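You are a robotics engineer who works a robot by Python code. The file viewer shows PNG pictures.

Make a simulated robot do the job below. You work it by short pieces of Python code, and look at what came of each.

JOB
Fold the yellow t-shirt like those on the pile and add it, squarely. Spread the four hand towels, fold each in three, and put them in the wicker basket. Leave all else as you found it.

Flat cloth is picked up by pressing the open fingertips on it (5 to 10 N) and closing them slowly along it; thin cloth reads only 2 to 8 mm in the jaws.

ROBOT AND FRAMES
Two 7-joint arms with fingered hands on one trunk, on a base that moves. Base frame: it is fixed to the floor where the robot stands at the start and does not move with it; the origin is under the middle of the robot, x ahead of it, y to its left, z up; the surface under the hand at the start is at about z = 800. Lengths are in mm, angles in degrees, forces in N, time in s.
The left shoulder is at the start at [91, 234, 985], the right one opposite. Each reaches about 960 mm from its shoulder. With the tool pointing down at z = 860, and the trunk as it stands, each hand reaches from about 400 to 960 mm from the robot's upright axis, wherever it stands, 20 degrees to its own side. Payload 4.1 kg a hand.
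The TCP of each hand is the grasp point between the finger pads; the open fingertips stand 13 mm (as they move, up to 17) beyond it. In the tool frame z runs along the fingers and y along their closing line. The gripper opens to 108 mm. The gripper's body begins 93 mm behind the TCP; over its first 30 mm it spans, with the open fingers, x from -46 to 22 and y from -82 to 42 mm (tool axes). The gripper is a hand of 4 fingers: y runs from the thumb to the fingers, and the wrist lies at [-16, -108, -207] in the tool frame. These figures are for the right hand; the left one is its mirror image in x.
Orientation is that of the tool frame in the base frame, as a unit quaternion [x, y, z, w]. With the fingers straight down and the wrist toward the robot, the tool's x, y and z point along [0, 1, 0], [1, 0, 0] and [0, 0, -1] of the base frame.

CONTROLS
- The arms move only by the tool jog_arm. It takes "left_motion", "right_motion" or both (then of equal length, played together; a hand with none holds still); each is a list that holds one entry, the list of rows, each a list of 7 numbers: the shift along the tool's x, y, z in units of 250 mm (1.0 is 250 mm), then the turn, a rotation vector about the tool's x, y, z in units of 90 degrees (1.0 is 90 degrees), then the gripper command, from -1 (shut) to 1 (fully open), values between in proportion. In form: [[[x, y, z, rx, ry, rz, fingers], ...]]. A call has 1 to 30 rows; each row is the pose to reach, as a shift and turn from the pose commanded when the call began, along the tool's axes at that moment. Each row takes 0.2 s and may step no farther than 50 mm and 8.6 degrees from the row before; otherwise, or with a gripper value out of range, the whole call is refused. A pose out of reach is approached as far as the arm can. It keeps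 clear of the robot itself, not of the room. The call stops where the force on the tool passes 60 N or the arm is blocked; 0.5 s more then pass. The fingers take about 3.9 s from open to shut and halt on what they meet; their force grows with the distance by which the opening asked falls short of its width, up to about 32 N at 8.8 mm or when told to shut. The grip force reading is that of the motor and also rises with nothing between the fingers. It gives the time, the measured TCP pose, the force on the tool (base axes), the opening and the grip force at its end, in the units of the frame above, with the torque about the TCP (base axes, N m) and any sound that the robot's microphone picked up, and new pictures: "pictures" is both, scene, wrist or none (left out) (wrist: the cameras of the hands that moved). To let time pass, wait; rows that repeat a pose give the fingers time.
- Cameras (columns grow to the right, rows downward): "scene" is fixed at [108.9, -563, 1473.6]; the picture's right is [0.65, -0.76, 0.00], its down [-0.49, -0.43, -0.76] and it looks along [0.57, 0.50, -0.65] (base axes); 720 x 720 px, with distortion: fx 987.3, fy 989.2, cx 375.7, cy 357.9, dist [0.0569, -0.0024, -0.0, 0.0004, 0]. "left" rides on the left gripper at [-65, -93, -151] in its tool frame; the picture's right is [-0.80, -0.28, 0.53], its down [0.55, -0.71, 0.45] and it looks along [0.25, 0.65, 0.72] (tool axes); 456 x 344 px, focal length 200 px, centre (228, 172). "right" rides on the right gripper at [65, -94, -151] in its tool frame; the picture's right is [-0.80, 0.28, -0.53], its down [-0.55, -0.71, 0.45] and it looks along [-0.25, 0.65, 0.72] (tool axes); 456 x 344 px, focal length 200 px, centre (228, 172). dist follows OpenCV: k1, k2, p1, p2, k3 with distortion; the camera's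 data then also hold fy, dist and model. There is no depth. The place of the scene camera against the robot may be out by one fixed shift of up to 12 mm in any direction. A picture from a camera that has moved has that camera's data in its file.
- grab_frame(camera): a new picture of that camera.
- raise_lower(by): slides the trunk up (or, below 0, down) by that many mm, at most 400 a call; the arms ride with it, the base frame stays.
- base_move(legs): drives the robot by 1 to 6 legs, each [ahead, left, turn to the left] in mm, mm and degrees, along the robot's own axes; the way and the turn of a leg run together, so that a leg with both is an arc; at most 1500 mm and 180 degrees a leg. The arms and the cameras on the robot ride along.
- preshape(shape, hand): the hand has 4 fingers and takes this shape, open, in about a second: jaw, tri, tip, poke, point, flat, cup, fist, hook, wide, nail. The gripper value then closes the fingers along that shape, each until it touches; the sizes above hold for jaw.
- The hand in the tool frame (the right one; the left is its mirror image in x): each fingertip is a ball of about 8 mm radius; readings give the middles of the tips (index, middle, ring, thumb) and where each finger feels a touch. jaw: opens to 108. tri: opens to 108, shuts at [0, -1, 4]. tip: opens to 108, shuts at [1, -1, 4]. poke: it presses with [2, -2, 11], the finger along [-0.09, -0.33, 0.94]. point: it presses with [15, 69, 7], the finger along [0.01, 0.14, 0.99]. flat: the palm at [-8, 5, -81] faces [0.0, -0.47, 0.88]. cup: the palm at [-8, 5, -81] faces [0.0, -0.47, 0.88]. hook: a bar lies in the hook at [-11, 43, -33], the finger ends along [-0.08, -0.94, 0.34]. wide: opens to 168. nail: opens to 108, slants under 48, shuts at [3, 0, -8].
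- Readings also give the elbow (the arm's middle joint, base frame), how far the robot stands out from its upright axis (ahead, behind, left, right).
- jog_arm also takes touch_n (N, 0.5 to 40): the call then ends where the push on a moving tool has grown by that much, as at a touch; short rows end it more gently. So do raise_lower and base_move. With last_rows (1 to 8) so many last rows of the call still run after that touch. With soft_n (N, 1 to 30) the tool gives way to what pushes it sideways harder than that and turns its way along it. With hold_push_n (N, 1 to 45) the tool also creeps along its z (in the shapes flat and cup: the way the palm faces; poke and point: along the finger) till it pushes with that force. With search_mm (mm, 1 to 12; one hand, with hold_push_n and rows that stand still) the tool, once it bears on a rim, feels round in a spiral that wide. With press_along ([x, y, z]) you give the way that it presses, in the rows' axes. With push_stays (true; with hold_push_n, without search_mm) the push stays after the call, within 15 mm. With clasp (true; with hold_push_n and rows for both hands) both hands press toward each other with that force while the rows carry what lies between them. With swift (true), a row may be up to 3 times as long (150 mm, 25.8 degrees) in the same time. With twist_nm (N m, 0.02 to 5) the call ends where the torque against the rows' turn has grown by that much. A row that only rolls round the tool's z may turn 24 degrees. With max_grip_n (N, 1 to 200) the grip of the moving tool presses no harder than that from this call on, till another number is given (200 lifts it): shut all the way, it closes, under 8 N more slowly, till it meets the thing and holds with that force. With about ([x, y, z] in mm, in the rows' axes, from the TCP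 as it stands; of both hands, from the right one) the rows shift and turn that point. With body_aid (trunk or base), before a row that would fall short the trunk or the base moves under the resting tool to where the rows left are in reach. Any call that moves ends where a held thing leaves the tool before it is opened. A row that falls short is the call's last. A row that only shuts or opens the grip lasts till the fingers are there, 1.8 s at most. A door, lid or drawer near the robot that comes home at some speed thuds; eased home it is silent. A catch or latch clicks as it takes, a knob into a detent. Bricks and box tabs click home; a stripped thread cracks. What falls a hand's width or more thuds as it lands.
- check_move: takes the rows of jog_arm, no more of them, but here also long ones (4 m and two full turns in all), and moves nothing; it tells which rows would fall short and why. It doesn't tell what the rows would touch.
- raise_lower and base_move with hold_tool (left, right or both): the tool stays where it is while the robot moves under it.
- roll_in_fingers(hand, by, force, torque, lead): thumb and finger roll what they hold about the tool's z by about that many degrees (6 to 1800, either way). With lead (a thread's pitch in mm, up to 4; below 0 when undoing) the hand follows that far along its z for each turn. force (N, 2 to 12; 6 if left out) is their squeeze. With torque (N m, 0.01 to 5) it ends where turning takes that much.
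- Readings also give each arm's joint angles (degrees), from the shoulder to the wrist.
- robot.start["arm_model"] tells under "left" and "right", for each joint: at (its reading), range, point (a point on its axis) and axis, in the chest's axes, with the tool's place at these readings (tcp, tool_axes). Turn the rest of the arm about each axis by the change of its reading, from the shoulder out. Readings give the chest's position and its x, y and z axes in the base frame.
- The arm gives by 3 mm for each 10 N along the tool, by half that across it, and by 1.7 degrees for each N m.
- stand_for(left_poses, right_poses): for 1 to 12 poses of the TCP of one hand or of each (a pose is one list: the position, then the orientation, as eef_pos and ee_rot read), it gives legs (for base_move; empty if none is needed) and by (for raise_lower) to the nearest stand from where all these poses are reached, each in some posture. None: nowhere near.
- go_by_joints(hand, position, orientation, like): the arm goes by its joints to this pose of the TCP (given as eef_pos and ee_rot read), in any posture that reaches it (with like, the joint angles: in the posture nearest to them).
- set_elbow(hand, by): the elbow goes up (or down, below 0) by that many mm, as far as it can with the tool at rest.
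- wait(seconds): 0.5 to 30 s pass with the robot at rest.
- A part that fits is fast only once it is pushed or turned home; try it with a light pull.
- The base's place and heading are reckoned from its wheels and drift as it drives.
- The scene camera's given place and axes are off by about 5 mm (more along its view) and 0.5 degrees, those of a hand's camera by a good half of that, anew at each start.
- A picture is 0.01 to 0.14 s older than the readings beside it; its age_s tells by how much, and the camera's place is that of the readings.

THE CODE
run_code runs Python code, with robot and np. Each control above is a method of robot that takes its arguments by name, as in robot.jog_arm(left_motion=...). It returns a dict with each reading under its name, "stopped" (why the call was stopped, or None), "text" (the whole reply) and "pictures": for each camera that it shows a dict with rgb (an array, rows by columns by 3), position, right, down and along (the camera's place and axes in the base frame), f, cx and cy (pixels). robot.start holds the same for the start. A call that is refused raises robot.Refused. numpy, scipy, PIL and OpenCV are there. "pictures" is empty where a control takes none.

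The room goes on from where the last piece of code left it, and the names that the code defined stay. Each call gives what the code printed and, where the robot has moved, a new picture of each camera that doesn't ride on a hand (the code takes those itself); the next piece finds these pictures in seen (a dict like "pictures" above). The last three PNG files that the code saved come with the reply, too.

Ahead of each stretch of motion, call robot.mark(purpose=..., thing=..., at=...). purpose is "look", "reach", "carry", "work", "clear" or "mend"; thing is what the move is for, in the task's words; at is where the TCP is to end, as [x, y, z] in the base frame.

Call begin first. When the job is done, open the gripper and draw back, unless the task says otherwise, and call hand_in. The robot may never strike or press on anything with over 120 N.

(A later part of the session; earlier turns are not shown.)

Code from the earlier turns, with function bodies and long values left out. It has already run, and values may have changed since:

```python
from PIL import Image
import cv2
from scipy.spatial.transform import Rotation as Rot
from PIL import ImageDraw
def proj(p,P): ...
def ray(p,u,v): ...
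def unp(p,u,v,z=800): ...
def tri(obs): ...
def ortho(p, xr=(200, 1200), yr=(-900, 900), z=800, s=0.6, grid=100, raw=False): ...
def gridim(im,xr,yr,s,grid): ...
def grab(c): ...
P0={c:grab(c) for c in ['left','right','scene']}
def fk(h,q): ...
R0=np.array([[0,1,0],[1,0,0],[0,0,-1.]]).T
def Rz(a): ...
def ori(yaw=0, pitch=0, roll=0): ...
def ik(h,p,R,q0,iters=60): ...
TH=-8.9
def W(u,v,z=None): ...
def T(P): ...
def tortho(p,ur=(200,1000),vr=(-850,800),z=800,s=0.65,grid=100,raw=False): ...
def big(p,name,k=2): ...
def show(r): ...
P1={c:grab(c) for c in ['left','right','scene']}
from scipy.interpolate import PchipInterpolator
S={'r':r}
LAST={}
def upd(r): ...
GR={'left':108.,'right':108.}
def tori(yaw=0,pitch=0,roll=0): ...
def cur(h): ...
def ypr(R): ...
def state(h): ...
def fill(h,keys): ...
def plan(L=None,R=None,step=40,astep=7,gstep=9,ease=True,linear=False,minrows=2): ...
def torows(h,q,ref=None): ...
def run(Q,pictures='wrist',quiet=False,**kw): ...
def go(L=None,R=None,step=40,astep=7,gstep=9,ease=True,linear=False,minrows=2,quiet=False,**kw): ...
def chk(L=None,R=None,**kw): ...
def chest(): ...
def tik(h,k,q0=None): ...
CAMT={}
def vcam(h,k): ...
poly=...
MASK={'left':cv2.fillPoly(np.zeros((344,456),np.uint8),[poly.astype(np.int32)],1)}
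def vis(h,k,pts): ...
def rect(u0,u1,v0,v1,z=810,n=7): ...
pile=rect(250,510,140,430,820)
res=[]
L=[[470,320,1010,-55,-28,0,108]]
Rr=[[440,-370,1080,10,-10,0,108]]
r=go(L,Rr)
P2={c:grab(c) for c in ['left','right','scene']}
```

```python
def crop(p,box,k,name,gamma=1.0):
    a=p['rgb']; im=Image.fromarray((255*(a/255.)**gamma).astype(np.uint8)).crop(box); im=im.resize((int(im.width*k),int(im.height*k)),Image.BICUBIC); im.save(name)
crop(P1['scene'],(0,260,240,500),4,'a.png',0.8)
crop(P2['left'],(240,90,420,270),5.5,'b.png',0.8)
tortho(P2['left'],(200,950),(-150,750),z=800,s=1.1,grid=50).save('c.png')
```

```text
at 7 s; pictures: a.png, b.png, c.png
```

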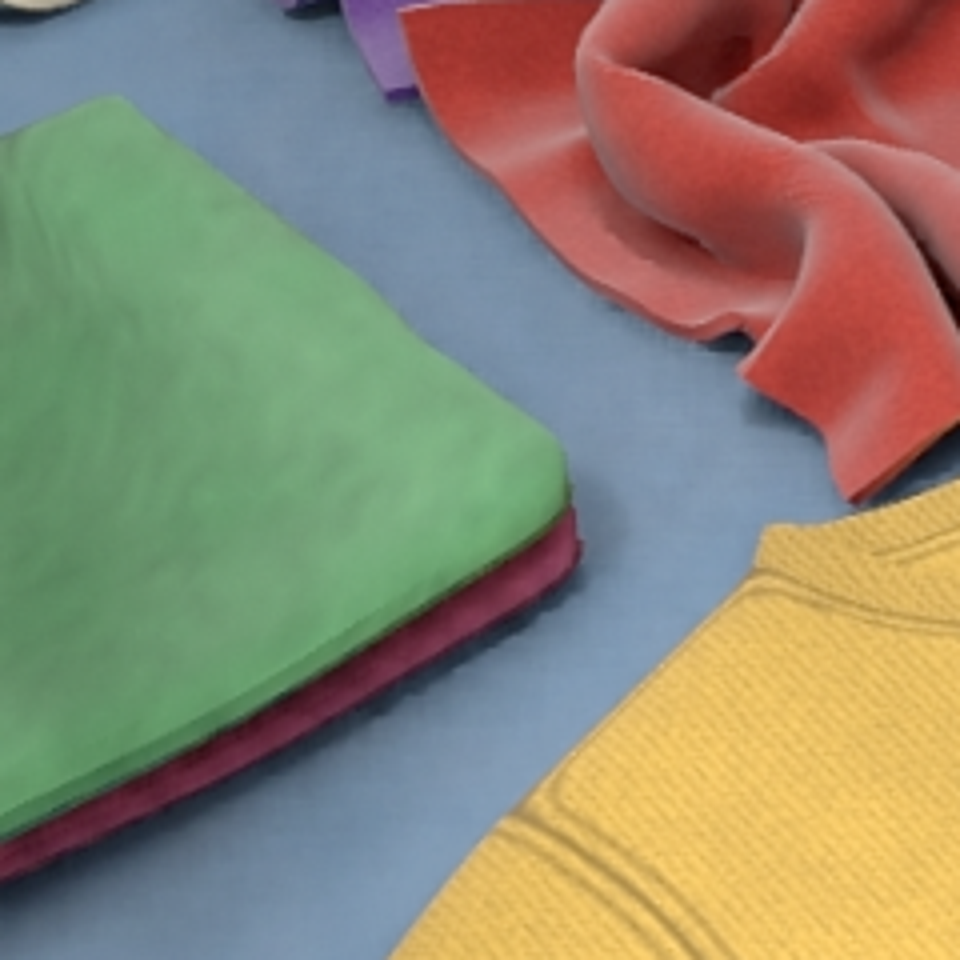

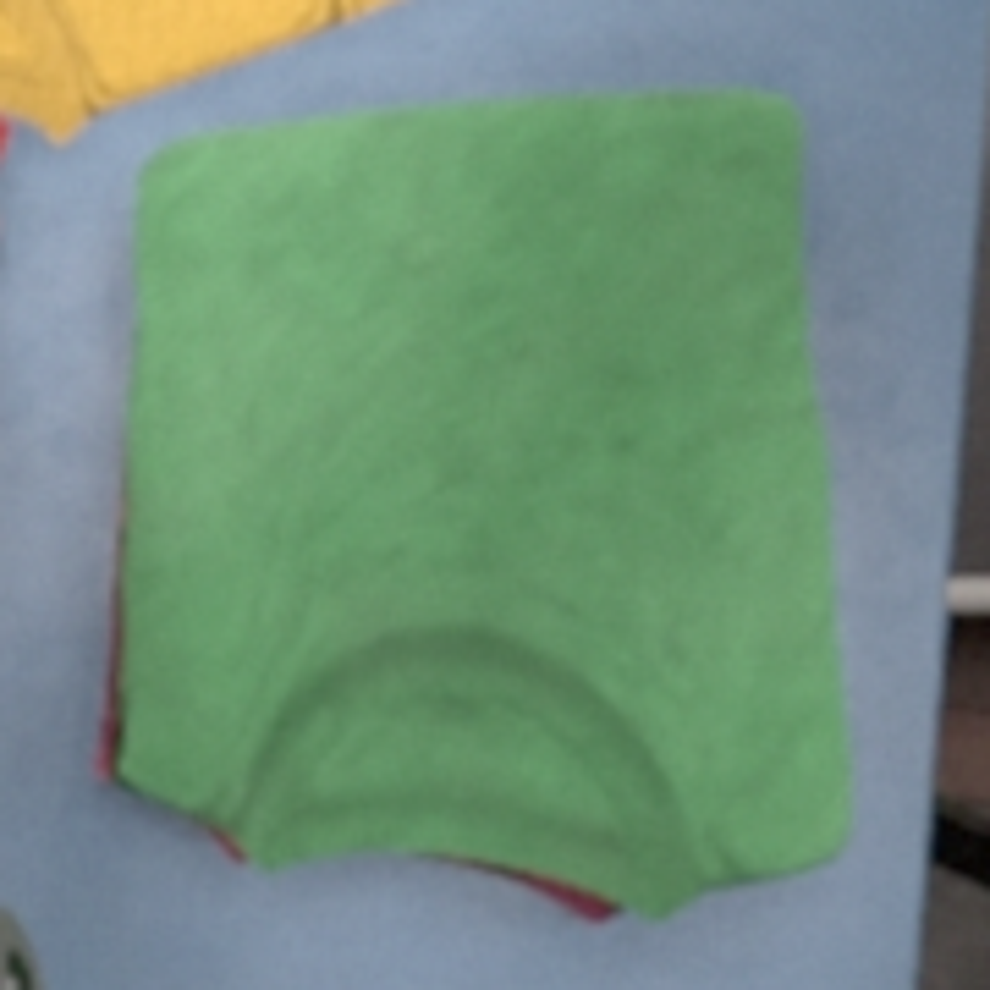

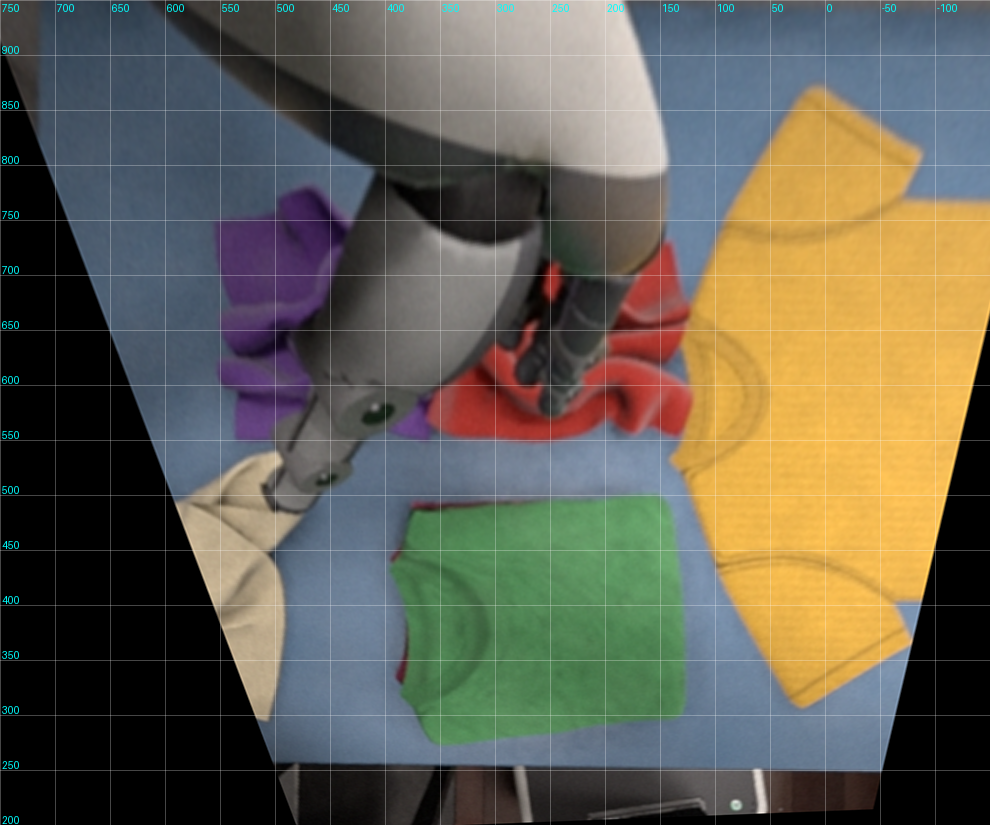

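```python
sc=P1['scene']; lc=P2['left']; rc=P2['right']
# green far-left corner (shoulder), far-right corner
X,e=tri([(sc,122/4,260+96/4),(lc,240+120/5.5,90+772/5.5)]); print('green far shoulder',T(X).round(1),e)
X,e=tri([(sc,555/4,260+440/4),(lc,240+148/5.5,90+158/5.5)]); print('green far fold',T(X).round(1),e)
pts={'near sleeve top':[(sc,36,590),(lc,959/2.5,119/2.5)],
'near sleeve low':[(sc,167,627),(lc,873/2.5,1/2.5)],
'far sleeve top':[(sc,518,313),(lc,342/2.5,180/2.5),(rc,317/2,77/2),(P0['left'],659/2,186/2)],
'far sleeve low':[(sc,547,385),(lc,398/2.5,86/2.5),(rc,335/2,146/2),(P0['left'],818/2,160/2)],
'near collar':[(sc,191,392),(lc,627/2.5,290/2.5)],
'far hem':[(rc,457/2,294/2),(P0['right'],423/2,333/2),(P1['right'],346/2,408/2)],
'near hem':[(rc,275/2,505/2),(P1['right'],148/2,646/2)]}
for k,o in pts.items():
    X,e=tri(o); print(k,T(X).round(1),np.round(e,1),[T(unp(*a,803))[:2].round(0) for a in o])
a=tortho(sc,(250,950),(-450,450),z=803,s=1.1,grid=50); a.save('a.png')
tortho(rc,(250,950),(-750,200),z=803,s=1.1,grid=50).save('b.png')
tortho(lc,(250,550),(100,450),z=828,s=2.6,grid=25).save('c.png')
```

```text
green far shoulder [475.3 367.1 830.5] [3.270460213041602, 3.2704602130417046]
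green far fold [487.7 161.  836.7] [1.278718589926422, 1.2787185899263909]
near sleeve top [303.6  20.1 795.1] [0.5 0.5] [array([302.,  14.]), array([306.,  25.])]
near sleeve low [365.  -81.1 796.3] [0.6 0.6] [array([364., -86.]), array([365., -75.])]
far sleeve top [871.6  14.2 802.8] [3.  4.3 8.6 2.8] [array([867.,  12.]), array([865.,  15.]), array([884.,  18.]), array([869.,  17.])]
far sleeve low [807.9 -84.6 800. ] [1.5 0.8 1.9 0.9] [array([804., -88.]), array([805., -83.]), array([807., -85.]), array([805., -82.])]
near collar [529.8 141.2 797.2] [2.2 2.2] [array([525., 135.]), array([530., 143.])]
far hem [ 768.  -361.5  798.9] [0.8 1.1 1.7] [array([ 765., -362.]), array([ 764., -362.]), array([ 766., -360.])]
near hem [ 402.7 -357.9  802.3] [1. 1.] [array([ 402., -359.]), array([ 403., -357.])]
at 7 s; pictures: a.png, b.png, c.png
```

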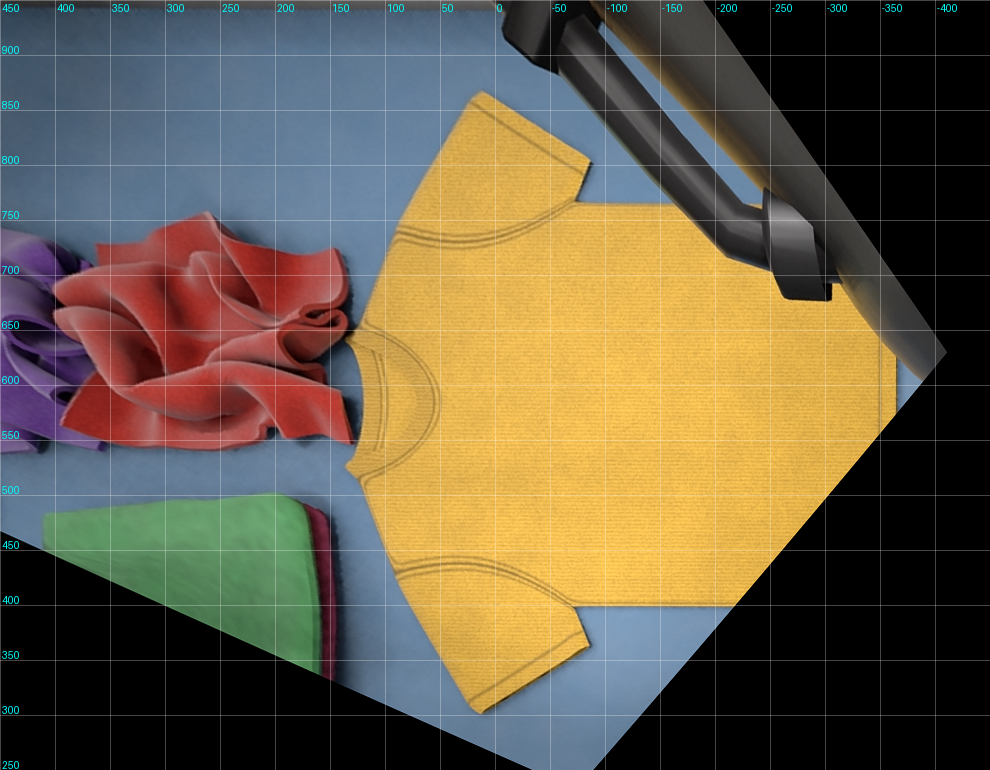

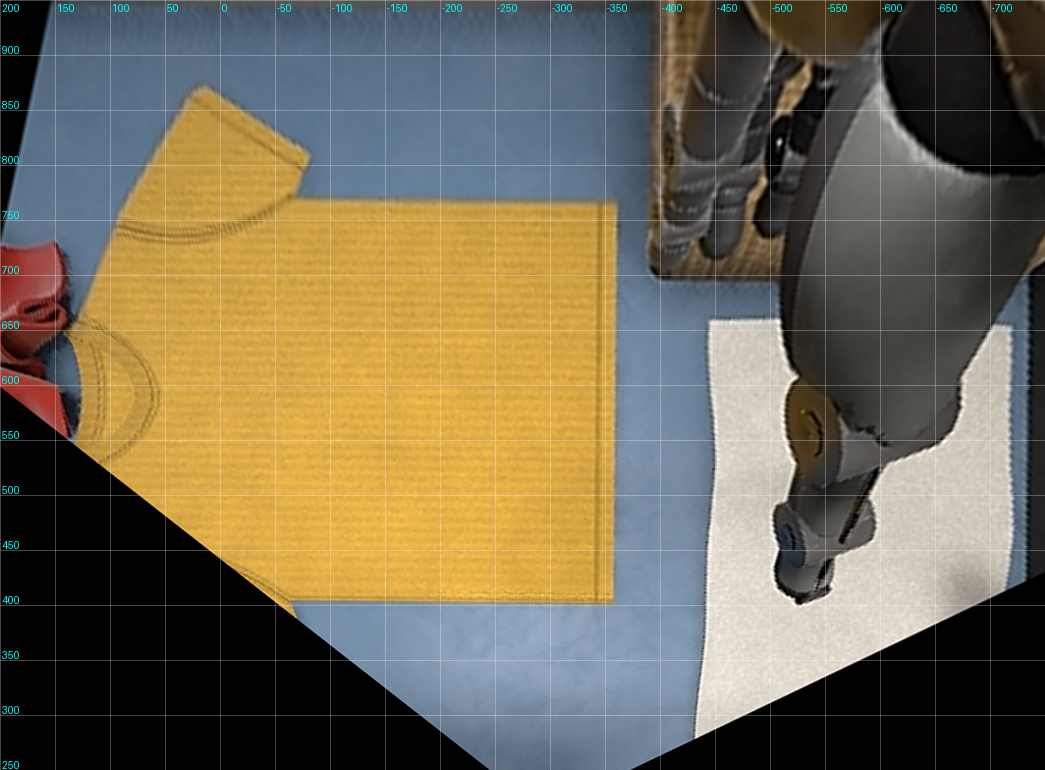

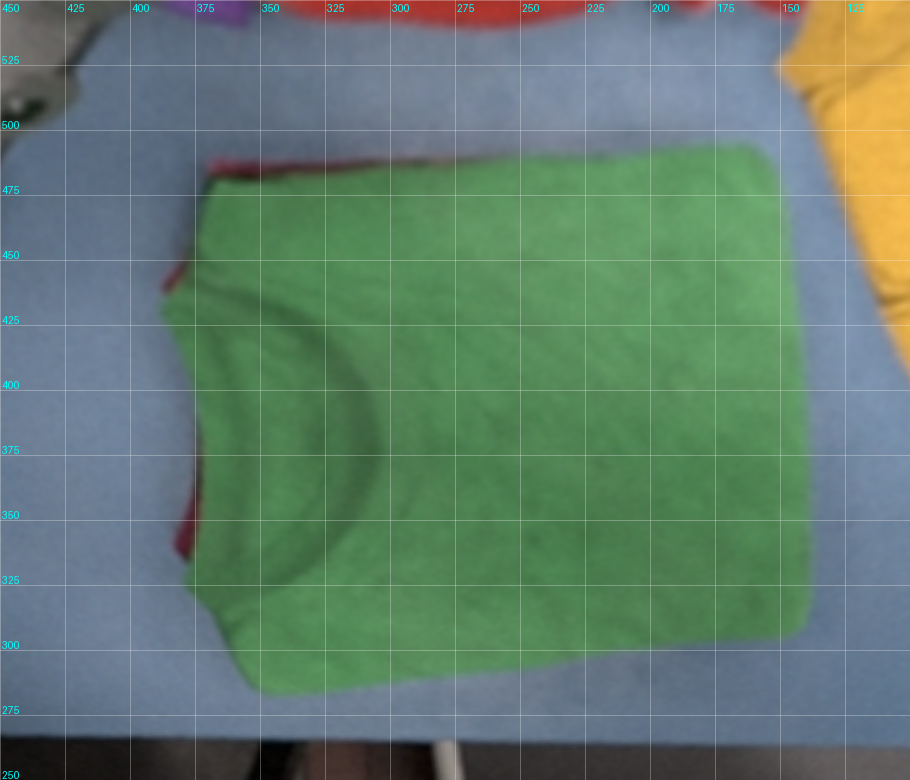

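```python
for k,o in {'NL':[(420,387),(339,451),(452,340)],'FL':[(530,247),(428,342),(553,226)],'NR':[(693,560),(525,572),(657,482)]}.items():
    X,e=tri([(p['right'],a[0]/2,a[1]/2) for p,a in zip((P0,P1,P2),o)]); print(k,T(X).round(0),np.round(e,1))
def standik(h,k,st,q0s=None):
    # st: base u, v, heading (table frame), chest z
    cp=W(st[0]+4,st[1],st[3]); cR=Rz(TH+st[2]); best=None
    for q0 in (q0s or [[45,45,-20,100,70,-80,50],[20,60,0,120,80,-70,40]]):
        q,e=ik(h,cR.T@(W(*k[:3])-cp),cR.T@tori(*k[3:6]),q0,40)
        if best is None or e<best[1]: best=(q,e)
        if e<1: break
    pts=fk(h,best[0])[2]@cR.T+cp
    return best[0].round().astype(int),round(best[1]),T(pts[3]).round()
poses=[('left',[830,5,815,0,0,0]),('left',[560,5,825,0,25,0]),('left',[340,10,815,0,0,0]),('left',[610,10,825,0,-25,0]),
('right',[735,-335,815,0,0,0]),('right',[640,-335,825,0,25,0]),('right',[435,-335,815,0,0,0]),('right',[530,-335,825,0,-25,0])]
for st in [(0,-170,0,1250),(0,-170,0,1300),(-20,-170,0,1280)]:
    print(st)
    for h,k in poses: print('  ',h,k,*standik(h,k,st))
print(robot.stand_for(left_poses=[list(W(*k[:3]))+list(Rot.from_matrix(tori(*k[3:])).as_quat()) for h,k in poses if h=='left'],right_poses=[list(W(*k[:3]))+list(Rot.from_matrix(tori(*k[3:])).as_quat()) for h,k in poses if h=='right'])['text'])
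print(LAST['stands out'])
```

```text
NL [ 702. -397.  799.] [1.3 2.2 3. ]
FL [ 919. -397.  897.] [1.1 2.2 2.9]
NR [ 697. -735.  888.] [1.1 1.2 1.6]
(0, -170, 0, 1250)
   left [830, 5, 815, 0, 0, 0] [ 52  22 -48  56  28 -54  44] 0 [ 403.  139. 1051.]
   left [560, 5, 825, 0, 25, 0] [  5  30 -44 115 -28 -60  64] 0 [129. 243. 912.]
   left [340, 10, 815, 0, 0, 0] [-24   9 -35 140 -21 -82  24] 0 [-67. 107. 892.]
   left [610, 10, 825, 0, -25, 0] [ 40  37 -49  99  45 -89  55] 0 [ 340.  248. 1031.]
   right [735, -335, 815, 0, 0, 0] [ 40  29 -48  84  20 -67  54] 0 [ 345. -541. 1008.]
   right [640, -335, 825, 0, 25, 0] [ 15  27 -43 103 -22 -57  63] 0 [ 195. -559.  919.]
   right [435, -335, 815, 0, 0, 0] [ 10  40 -56 133  -5 -87  67] 0 [ 153. -631.  948.]
   right [530, -335, 825, 0, -25, 0] [ 34  39 -51 114  41 -94  64] 0 [ 301. -610. 1012.]
(0, -170, 0, 1300)
   left [830, 5, 815, 0, 0, 0] [ 51  17 -49  45  27 -47  43] 0 [ 400.  112. 1089.]
   left [560, 5, 825, 0, 25, 0] [  1  26 -42 106 -33 -51  65] 0 [104. 217. 946.]
   left [340, 10, 815, 0, 0, 0] [-10  38 -56 133 -21 -78  63] 0 [ 21. 285. 985.]
   left [610, 10, 825, 0, -25, 0] [ 38  34 -51  93  41 -84  53] 0 [ 329.  236. 1060.]
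   right [735, -335, 815, 0, 0, 0] [ 38  26 -49  77  16 -60  53] 0 [ 335. -524. 1039.]
   right [640, -335, 825, 0, 25, 0] [ 11  23 -40  95 -28 -48  64] 0 [ 174. -534.  952.]
   right [435, -335, 815, 0, 0, 0] [  5  37 -55 125  -9 -79  66] 0 [ 123. -617.  983.]
   right [530, -335, 825, 0, -25, 0] [ 30  37 -52 109  36 -89  61] 0 [ 285. -599. 1041.]
(-20, -170, 0, 1280)
   left [830, 5, 815, 0, 0, 0] [ 55  16 -49  40  30 -46  40] 0 [ 396.   96. 1090.]
   left [560, 5, 825, 0, 25, 0] [  5  27 -42 107 -29 -54  64] 0 [110. 224. 933.]
   left [340, 10, 815, 0, 0, 0] [ -6  39 -56 135 -17 -82  63] 0 [ 30. 289. 965.]
   left [610, 10, 825, 0, -25, 0] [ 41  34 -50  91  43 -85  52] 0 [ 325.  231. 1054.]
   right [735, -335, 815, 0, 0, 0] [ 41  26 -48  75  19 -61  52] 0 [ 331. -519. 1034.]
   right [640, -335, 825, 0, 25, 0] [ 15  24 -41  95 -24 -50  63] 0 [ 178. -539.  942.]
   right [435, -335, 815, 0, 0, 0] [  9  38 -55 126  -5 -82  66] 0 [ 130. -620.  970.]
   right [530, -335, 825, 0, -25, 0] [ 33  37 -51 107  39 -90  61] 0 [ 283. -597. 1034.]
legs: [[225.0, -150.0, 0.0]]
by: 100.0
[600.0, 290.0, 600.0, 690.0]
at 7 s; pictures: scene
```

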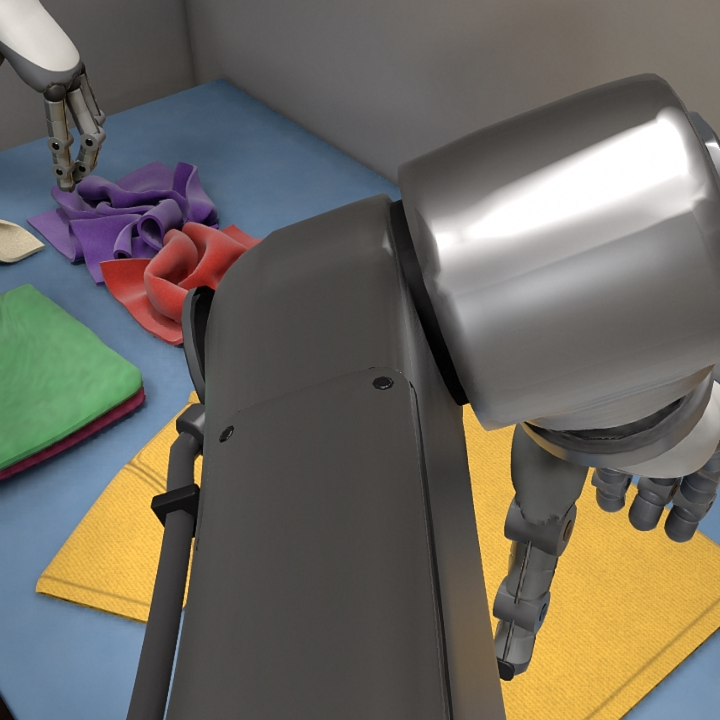

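```python
def base_state():
    x,y,hd=LAST['robot x, y, heading']; cp,cR=chest()
    return np.r_[T([x,y]),np.degrees(np.arctan2(cR[1,0],cR[0,0]))-TH,cp[2]]
def drive(u,v,hd=0,**kw):
    b=base_state(); d=Rz(-b[2]-(hd-b[2])/2)@np.array([u-b[0],v-b[1],0])
    r=upd(robot.base_move(legs=[[float(d[0]),float(d[1]),float(hd-b[2])]],**kw)); show(r); print('base',base_state().round(1)); return r
print(base_state())
robot.mark(purpose='reach',thing='yellow t-shirt, near sleeve and hem',at=list(W(346,8,815)))
r=drive(-20,-170,0)
r=upd(robot.raise_lower(by=35)); show(r)
print(state('left').round(1),state('right').round(1))
P3={c:grab(c) for c in ['left','right','scene']}
big(P3['left'],'l.png'); big(P3['right'],'r.png')
chk([[400,60,930,-10,-5,0,50],[346,8,850,0,0,0,36]],[[440,-380,930,0,0,0,50],[435,-331,850,0,0,0,36]])
```

```text
[ 8.71254615e-01 -1.68550153e+00  8.90000000e+00  1.24800000e+03]
t 9.6 stopped None
  left uvz [ 497.1   75.8 1024.1] F [0.8, -2.9, 1.8] w 107.5 gf 0.1 q [ 56  63 -47 127  84 -90  10] elb [ 310.  364. 1199.]
  right uvz [ 367.6 -599.5 1103.6] F [0.0, 1.6, -0.4] w 107.8 gf 0.0 q [-66  95  67 144  80 -62  47] elb [ -16. -771. 1341.]
base [-2.440e+01 -1.619e+02  1.000e-01  1.248e+03]
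t 10.7 stopped None
  left uvz [ 498.    75.7 1058.7] F [0.9, -2.5, 0.5] w 107.5 gf 0.0 q [ 56  63 -47 127  84 -90  10] elb [ 310.  364. 1233.]
  right uvz [ 368.1 -599.7 1138. ] F [-0.8, 1.2, 1.4] w 107.8 gf 0.1 q [-66  94  67 144  80 -62  47] elb [ -16. -771. 1375.]
[ 4.9800e+02  7.5700e+01  1.0587e+03 -6.0700e+01 -2.6500e+01 -2.0000e-01
  1.0800e+02] [ 3.681e+02 -5.997e+02  1.138e+03  1.300e+00 -9.400e+00  3.000e-01
  1.080e+02]
13 rows: right hand would fall short: row 1, 2, 3, 4, 5, 6, 7, 8, 9, 10, 11, 12, 13 (row 1: joint 1, 4 at its end (1 is at the shoulder); short by 11.0 mm and 1.0 degrees; another posture of the arm reaches the last pose; with body_aid the robot looks for a place from which the rows are in reach)
left fingertips at the last pose, as now bent (base frame): [[401.0, -64.0, 846.0], [405.0, -45.0, 846.0], [408.0, -27.0, 850.0], [283.0, -29.0, 848.0]]
right fingertips at the last pose, as now bent (base frame): [[440.0, -395.0, 847.0], [438.0, -413.0, 847.0], [436.0, -431.0, 851.0], [317.0, -392.0, 849.0]]
at 11 s; pictures: scene, l.png, r.png
```

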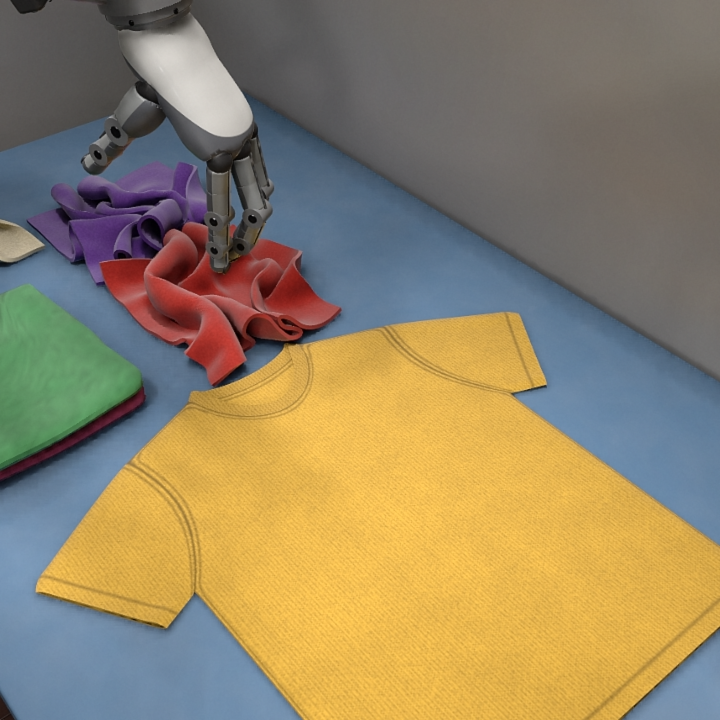

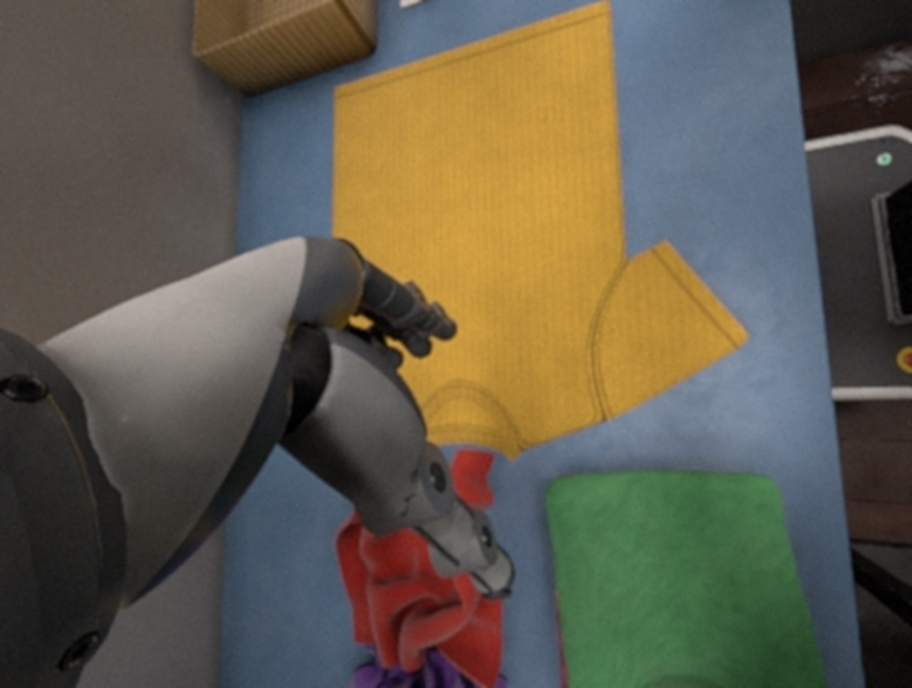

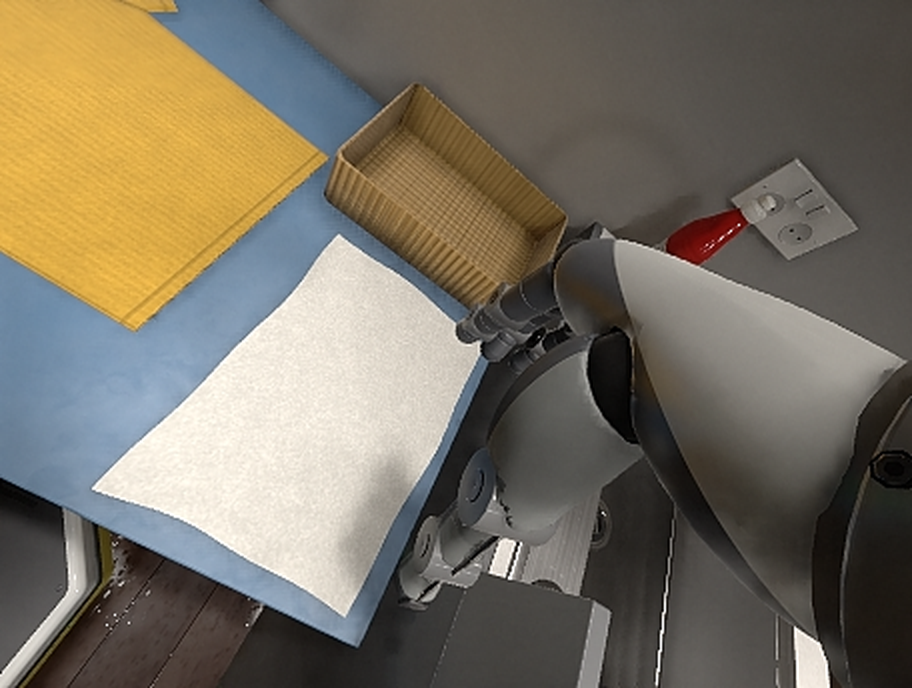

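```python
k=[425,-335,930,0,0,0]
q,e,el,wr=tik('right',k,[10,55,-45,135,20,-90,60]); print(q.round(),e,el.round())
cp,cR=chest(); q0=np.array(LAST['right_joint angles'])
for s in np.linspace(0,1,6):
    P,Rr,pts,_=fk('right',q0+(q-q0)*s); print(T(cR@P+cp).round(),T(cR@pts[3]+cp).round())
QT=q
tortho(P3['left'],(230,950),(-500,450),z=802,s=1.1,grid=50).save('a.png')
tortho(P3['right'],(230,950),(-780,-100),z=802,s=1.3,grid=50).save('b.png')
for n,p,a in [('tip',P3['left'],(748,338)),('low',P3['left'],(665,240)),('hem',P3['left'],(609,2)),('hemR',P3['right'],(136,331)),('farhemR',P3['right'],(329,158)),('farhemL',P3['left'],(333,87))]: print(n,T(unp(p,a[0]/2,a[1]/2,801)).round())
```

```text
[   8.   27.  -40.  141.   -1. -103.   49.] 0.379962129669404 [ 132. -555.  941.]
[ 366. -599. 1141.] [ -16. -770. 1376.]
[ 337. -677. 1087.] [ -69. -769. 1290.]
[ 324. -683. 1007.] [ -78. -750. 1180.]
[ 346. -615.  933.] [ -40. -709. 1071.]
[ 391. -490.  901.] [  37. -643.  986.]
[ 425. -335.  930.] [ 132. -555.  941.]
tip [308.  24. 801.]
low [368. -79. 801.]
hem [ 401. -354.  801.]
hemR [ 403. -358.  801.]
farhemR [ 768. -362.  801.]
farhemL [ 765. -367.  801.]
at 11 s; pictures: a.png, b.png
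```

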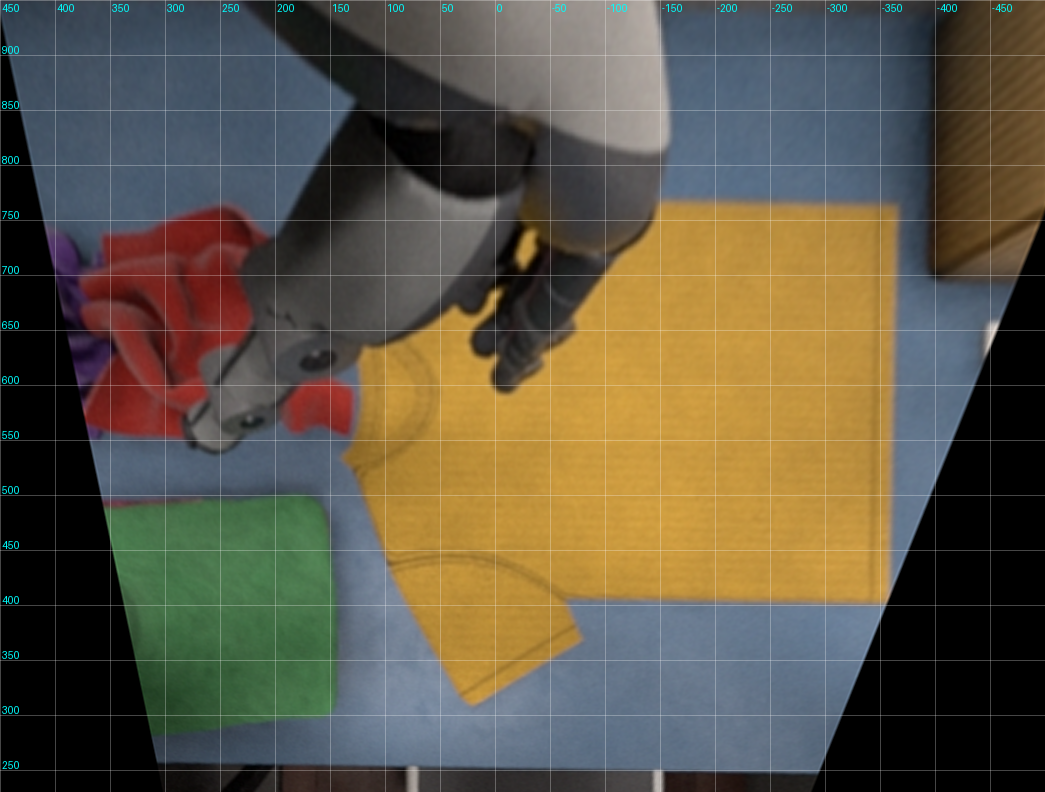

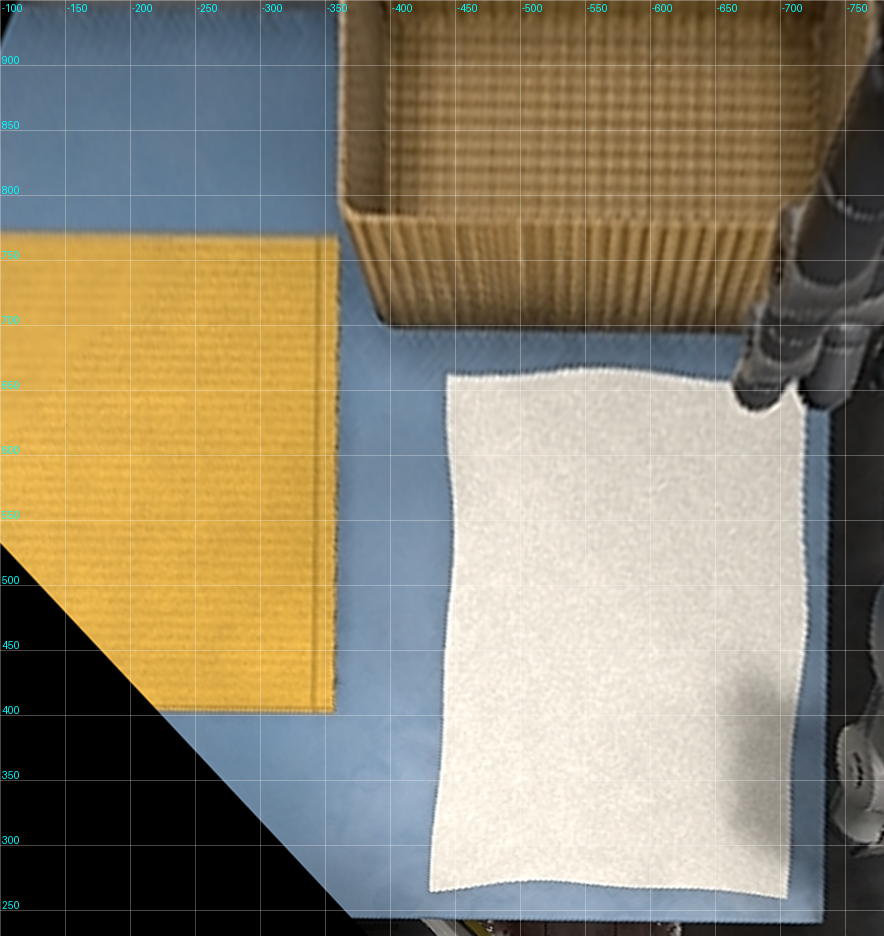

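```python
def byj(h,k,like):
    r=upd(robot.go_by_joints(hand=h,position=[float(x) for x in W(*k[:3])],orientation=[float(x) for x in Rot.from_matrix(tori(*k[3:6])).as_quat()],like=[float(x) for x in like])); show(r); return r
def ok(L=None,R=None,**kw):
    Q=plan(L,R,**kw); N=len(next(iter(Q.values())))
    idx=np.unique(np.linspace(0,N-1,min(N,30)).round().astype(int))
    r=robot.check_move(**{h+'_motion':[torows(h,q[idx])] for h,q in Q.items()})
    t=r['text']; good='short' not in t
    if not good: print('CHECK:',t.split('\n')[0],t.split('\n')[1][:200])
    return good
def sgo(L=None,R=None,step=40,astep=7,gstep=9,**kw):
    assert ok(L,R,step=step,astep=astep,gstep=gstep)
    return go(L,R,step=step,astep=astep,gstep=gstep,**kw)
robot.mark(purpose='reach',thing='yellow t-shirt, near sleeve and hem',at=list(W(435,-331,830)))
byj('right',[430,-335,930,0,0,0],[10,45,-52,138,5,-95,68])
sgo([[400,40,920,-15,-6,0,50],[348,11,835,0,0,0,36]],[[433,-333,880,0,0,0,60],[435,-331,835,0,0,0,36]])
print(LAST['left_fingertips'],LAST['right_fingertips'])
P={c:grab(c) for c in ['left','right']}
big(P['left'],'l.png'); big(P['right'],'r.png')
```

```text
t 14.8 stopped None
  left uvz [ 496.7   77.  1059. ] F [1.6, -1.5, 0.8] w 107.5 gf 0.1 q [ 56  63 -47 127  84 -90  11] elb [ 309.  365. 1234.]
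  right uvz [ 430.  -335.4  929.7] F [-0.4, 0.9, 1.2] w 107.8 gf 0.0 q [  16   40  -50  143    5 -100   66] elb [ 176. -623.  995.]
t 18.4 stopped None
  left uvz [348.6  10.6 835.6] F [1.9, -1.0, -0.5] w 35.8 gf 0.2 q [-15  19 -40 136 -18 -84  38] elb [-34. 182. 922.]
  right uvz [ 435.4 -330.   835.2] F [-0.7, 0.0, 0.6] w 35.0 gf 0.1 q [ 10  38 -54 129  -4 -85  66] elb [ 135. -617.  977.]
[[-8.3, 24.8, 4.3], [9.7, 26.2, 5.8], [26.6, 25.7, 0.3], [1.6, -26.4, 3.2]] [[9.1, 25.4, 4.3], [-10.2, 26.2, 5.0], [-26.2, 27.4, -0.3], [-1.9, -26.1, 2.6]]
at 18 s; pictures: scene, l.png, r.png
```

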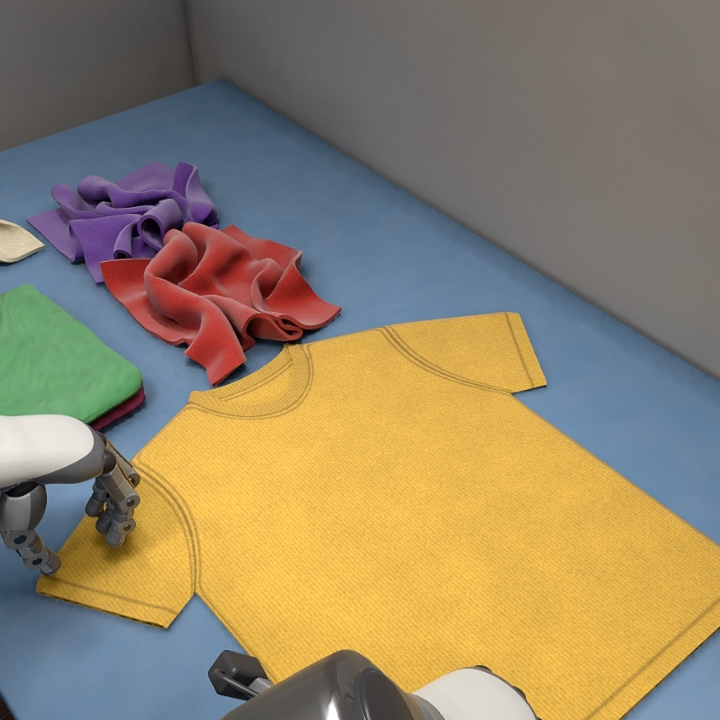

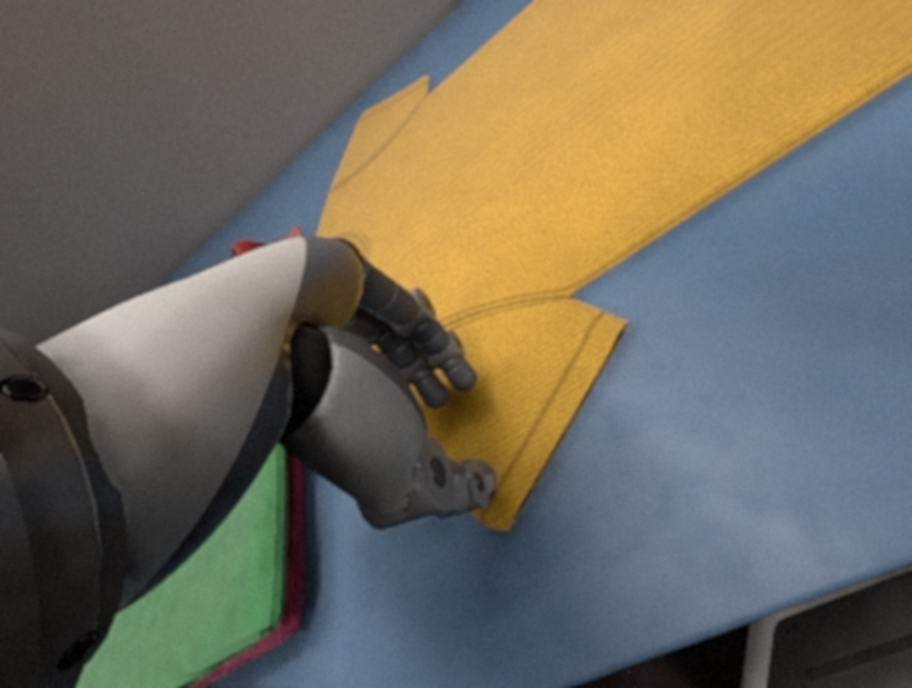

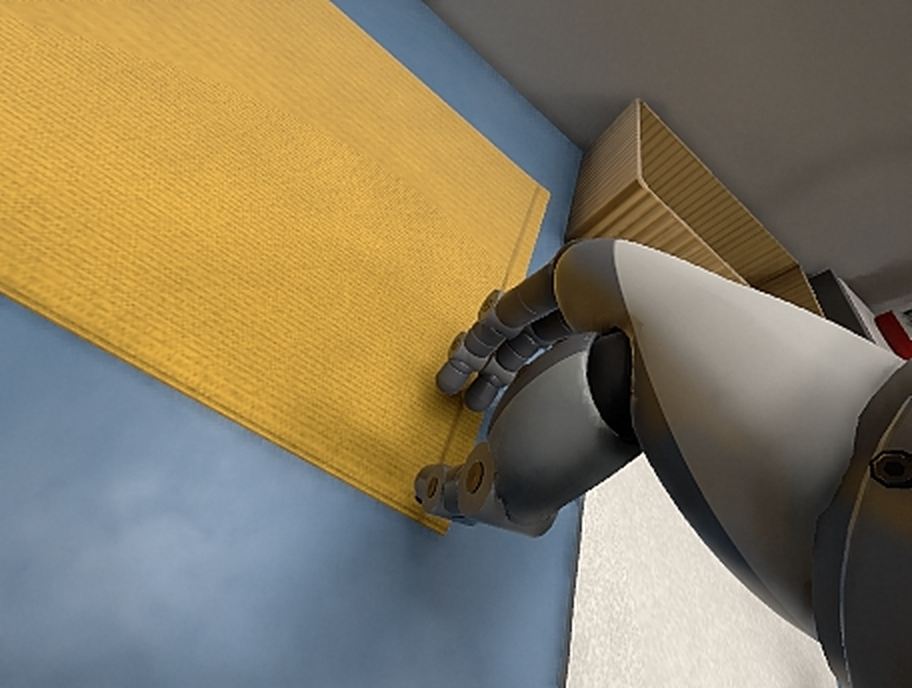

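```python
def tips(h):
    p,R=cur(h); return np.array([T(p+R@np.array(t)) for t in LAST[h+'_fingertips']])
def mark_tips(I,h,ur,vr,s):
    D=ImageDraw.Draw(I)
    for t in tips(h):
        c=(vr[1]-t[1])*s; r=(ur[1]-t[0])*s; D.ellipse([c-8*s,r-8*s,c+8*s,r+8*s],outline=(255,0,0))
    return I
def near(h,z=802,half=110,s=3,p=None,grid=25):
    p=p or grab(h); c=state(h); ur=(c[0]-half,c[0]+half); vr=(c[1]-half,c[1]+half)
    return mark_tips(tortho(p,ur,vr,z=z,s=s,grid=grid),h,ur,vr,s)
def side(ims,name):
    Wd=sum(i.width for i in ims)+8*(len(ims)-1); H=max(i.height for i in ims)
    I=Image.new('RGB',(Wd,H)); x=0
    for i in ims: I.paste(i,(x,0)); x+=i.width+8
    I.save(name)
side([near('left'),near('right')],'a.png')
print(tri([(P['left'],508/2,531/2),(P3['left'],748/2,338/2)]), T(tri([(P['left'],508/2,531/2),(P3['left'],748/2,338/2)])[0]))
print(T(tri([(P['right'],445/2,534/2),(P3['right'],136/2,331/2)])[0]))
```

```text
(array([307.60673929, -25.09535157, 798.09026634]), [0.7143867077479285, 0.7143867077479229]) [307.78562439  22.7967573  798.09026634]
[ 401.87565533 -359.13830351  803.07161394]
at 18 s; pictures: a.png
```

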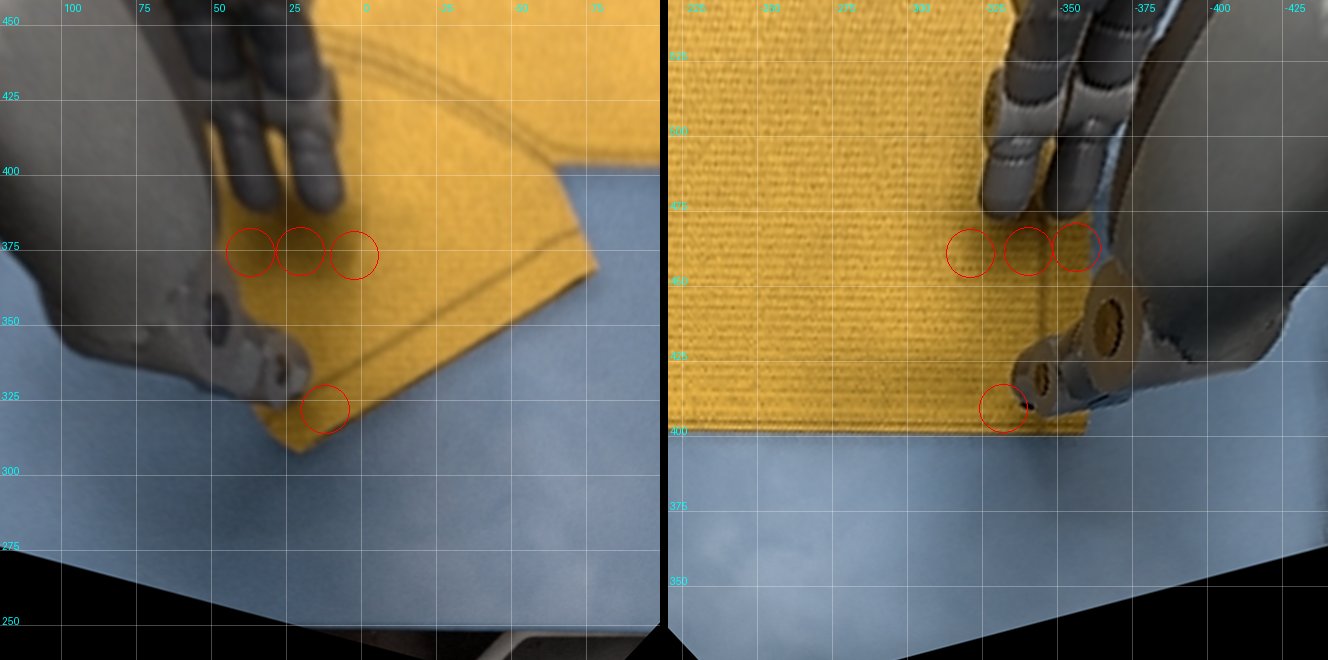

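```python
def pinch(hs,keep=None,push=7,w_end=0,gstep=4.5,pre=3,**kw):
    # keep: {hand: +1 fingers stay, -1 thumb stays, 0 symmetric}
    Q={}; n=int(np.ceil(max(GR[h] for h in hs)/gstep))
    for h in hs:
        s=state(h); rows=[s.copy() for i in range(pre)]
        d=np.array([np.cos(np.radians(s[3])),np.sin(np.radians(s[3]))])
        for i in range(1,n+1):
            k=s.copy(); k[6]=s[6]+(w_end-s[6])*i/n
            k[:2]+=d*(keep or {}).get(h,0)*max(0,(s[6]-max(k[6],4)))/2; rows.append(k)
        rows+= [rows[-1].copy()]*2
        Q[h]=np.array(rows)
    r=run(Q,hold_push_n=push,**kw)
    print([l for l in r['text'].split('\n') if 'touch' in l or 'tips' in l or 'push' in l or 'sound' in l])
    return r
go([[348,14,818,0,2,0,36]],[[434,-331,818,0,2,0,36]],step=12)
r=pinch(['left','right'],{'left':1,'right':1})
print(r['text'])
P={c:grab(c) for c in ['left','right']}
big(P['left'],'l.png'); big(P['right'],'r.png')
```

```text
t 19.5 stopped None
  left uvz [348.3  13.4 817.5] F [0.2, -0.4, 0.8] w 35.8 gf 0.1 q [-18  20 -40 133 -20 -76  40] elb [-52. 185. 928.]
  right uvz [ 433.7 -331.1  818.4] F [0.8, 1.4, 1.3] w 35.6 gf 0.2 q [  9  39 -56 127  -7 -80  67] elb [ 124. -620.  976.]
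t 22.6 stopped None
  left uvz [364.7  13.  813.4] F [-0.2, -1.9, 11.4] w 4.5 gf 31.7 q [-16  20 -39 131 -19 -76  39] elb [-37. 184. 923.]
  right uvz [ 450.5 -331.3  813.5] F [-1.0, 0.3, 8.2] w 5.9 gf 32.2 q [ 10  38 -55 124  -6 -78  66] elb [ 134. -616.  976.]
['left_fingertips: [[-11.0, 13.0, 5.1], [10.1, 9.7, 4.0], [26.3, 6.3, 0.0], [-3.4, 4.9, -2.3]]', 'right_fingertips: [[12.3, 11.2, 3.9], [-10.6, 8.9, 3.3], [-27.4, 7.1, -0.3], [3.4, 3.3, -2.8]]']
time: 22.6
left_eef_pos: [362.3, -43.6, 813.4]
left_ee_rot: [0.759, 0.651, 0.013, 0.018]
left_force: [-0.2, -1.9, 11.4]
left_mean force: [-0.36, -0.16, 7.31]
left_torque: [-0.3, -0.09, 0.02]
left_grip_width: 4.5
left_finger_force: 31.7
left_shape: jaw
left_fingertips: [[-11.0, 13.0, 5.1], [10.1, 9.7, 4.0], [26.3, 6.3, 0.0], [-3.4, 4.9, -2.3]]
left_joint angles: [-15.5, 19.6, -38.8, 131.2, -18.7, -75.8, 39.3]
left_elbow: [-8.0, 188.0, 923.0]
right_eef_pos: [393.8, -397.0, 813.5]
right_ee_rot: [0.757, 0.653, 0.013, 0.013]
right_force: [-1.0, 0.3, 8.2]
right_mean force: [-2.19, 1.97, 7.93]
right_torque: [-0.3, -0.17, -0.17]
right_grip_width: 5.9
right_finger_force: 32.2
right_shape: jaw
right_fingertips: [[12.3, 11.2, 3.9], [-10.6, 8.9, 3.3], [-27.4, 7.1, -0.3], [3.4, 3.3, -2.8]]
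right_joint angles: [9.9, 38.4, -54.7, 124.1, -6.0, -78.5, 66.5]
right_elbow: [37.0, -629.0, 976.0]
left joints allow a turn about the tool's z of: [320.0, -50.0]
right joints allow a turn about the tool's z of: [80.0, -320.0]
trunk travel left (down, up): [-790.0, 150.0]
robot x, y, heading: [-49.1, -156.1, -8.8]
stands out: [520.0, 290.0, 420.0, 540.0]
chest position: [-46.3, -157.8, 1282.9]
chest axes: [[0.9883, -0.1526, -0.0004], [0.1526, 0.9883, 0.0006], [0.0003, -0.0007, 1.0]]
at 23 s; pictures: scene, l.png, r.png
```

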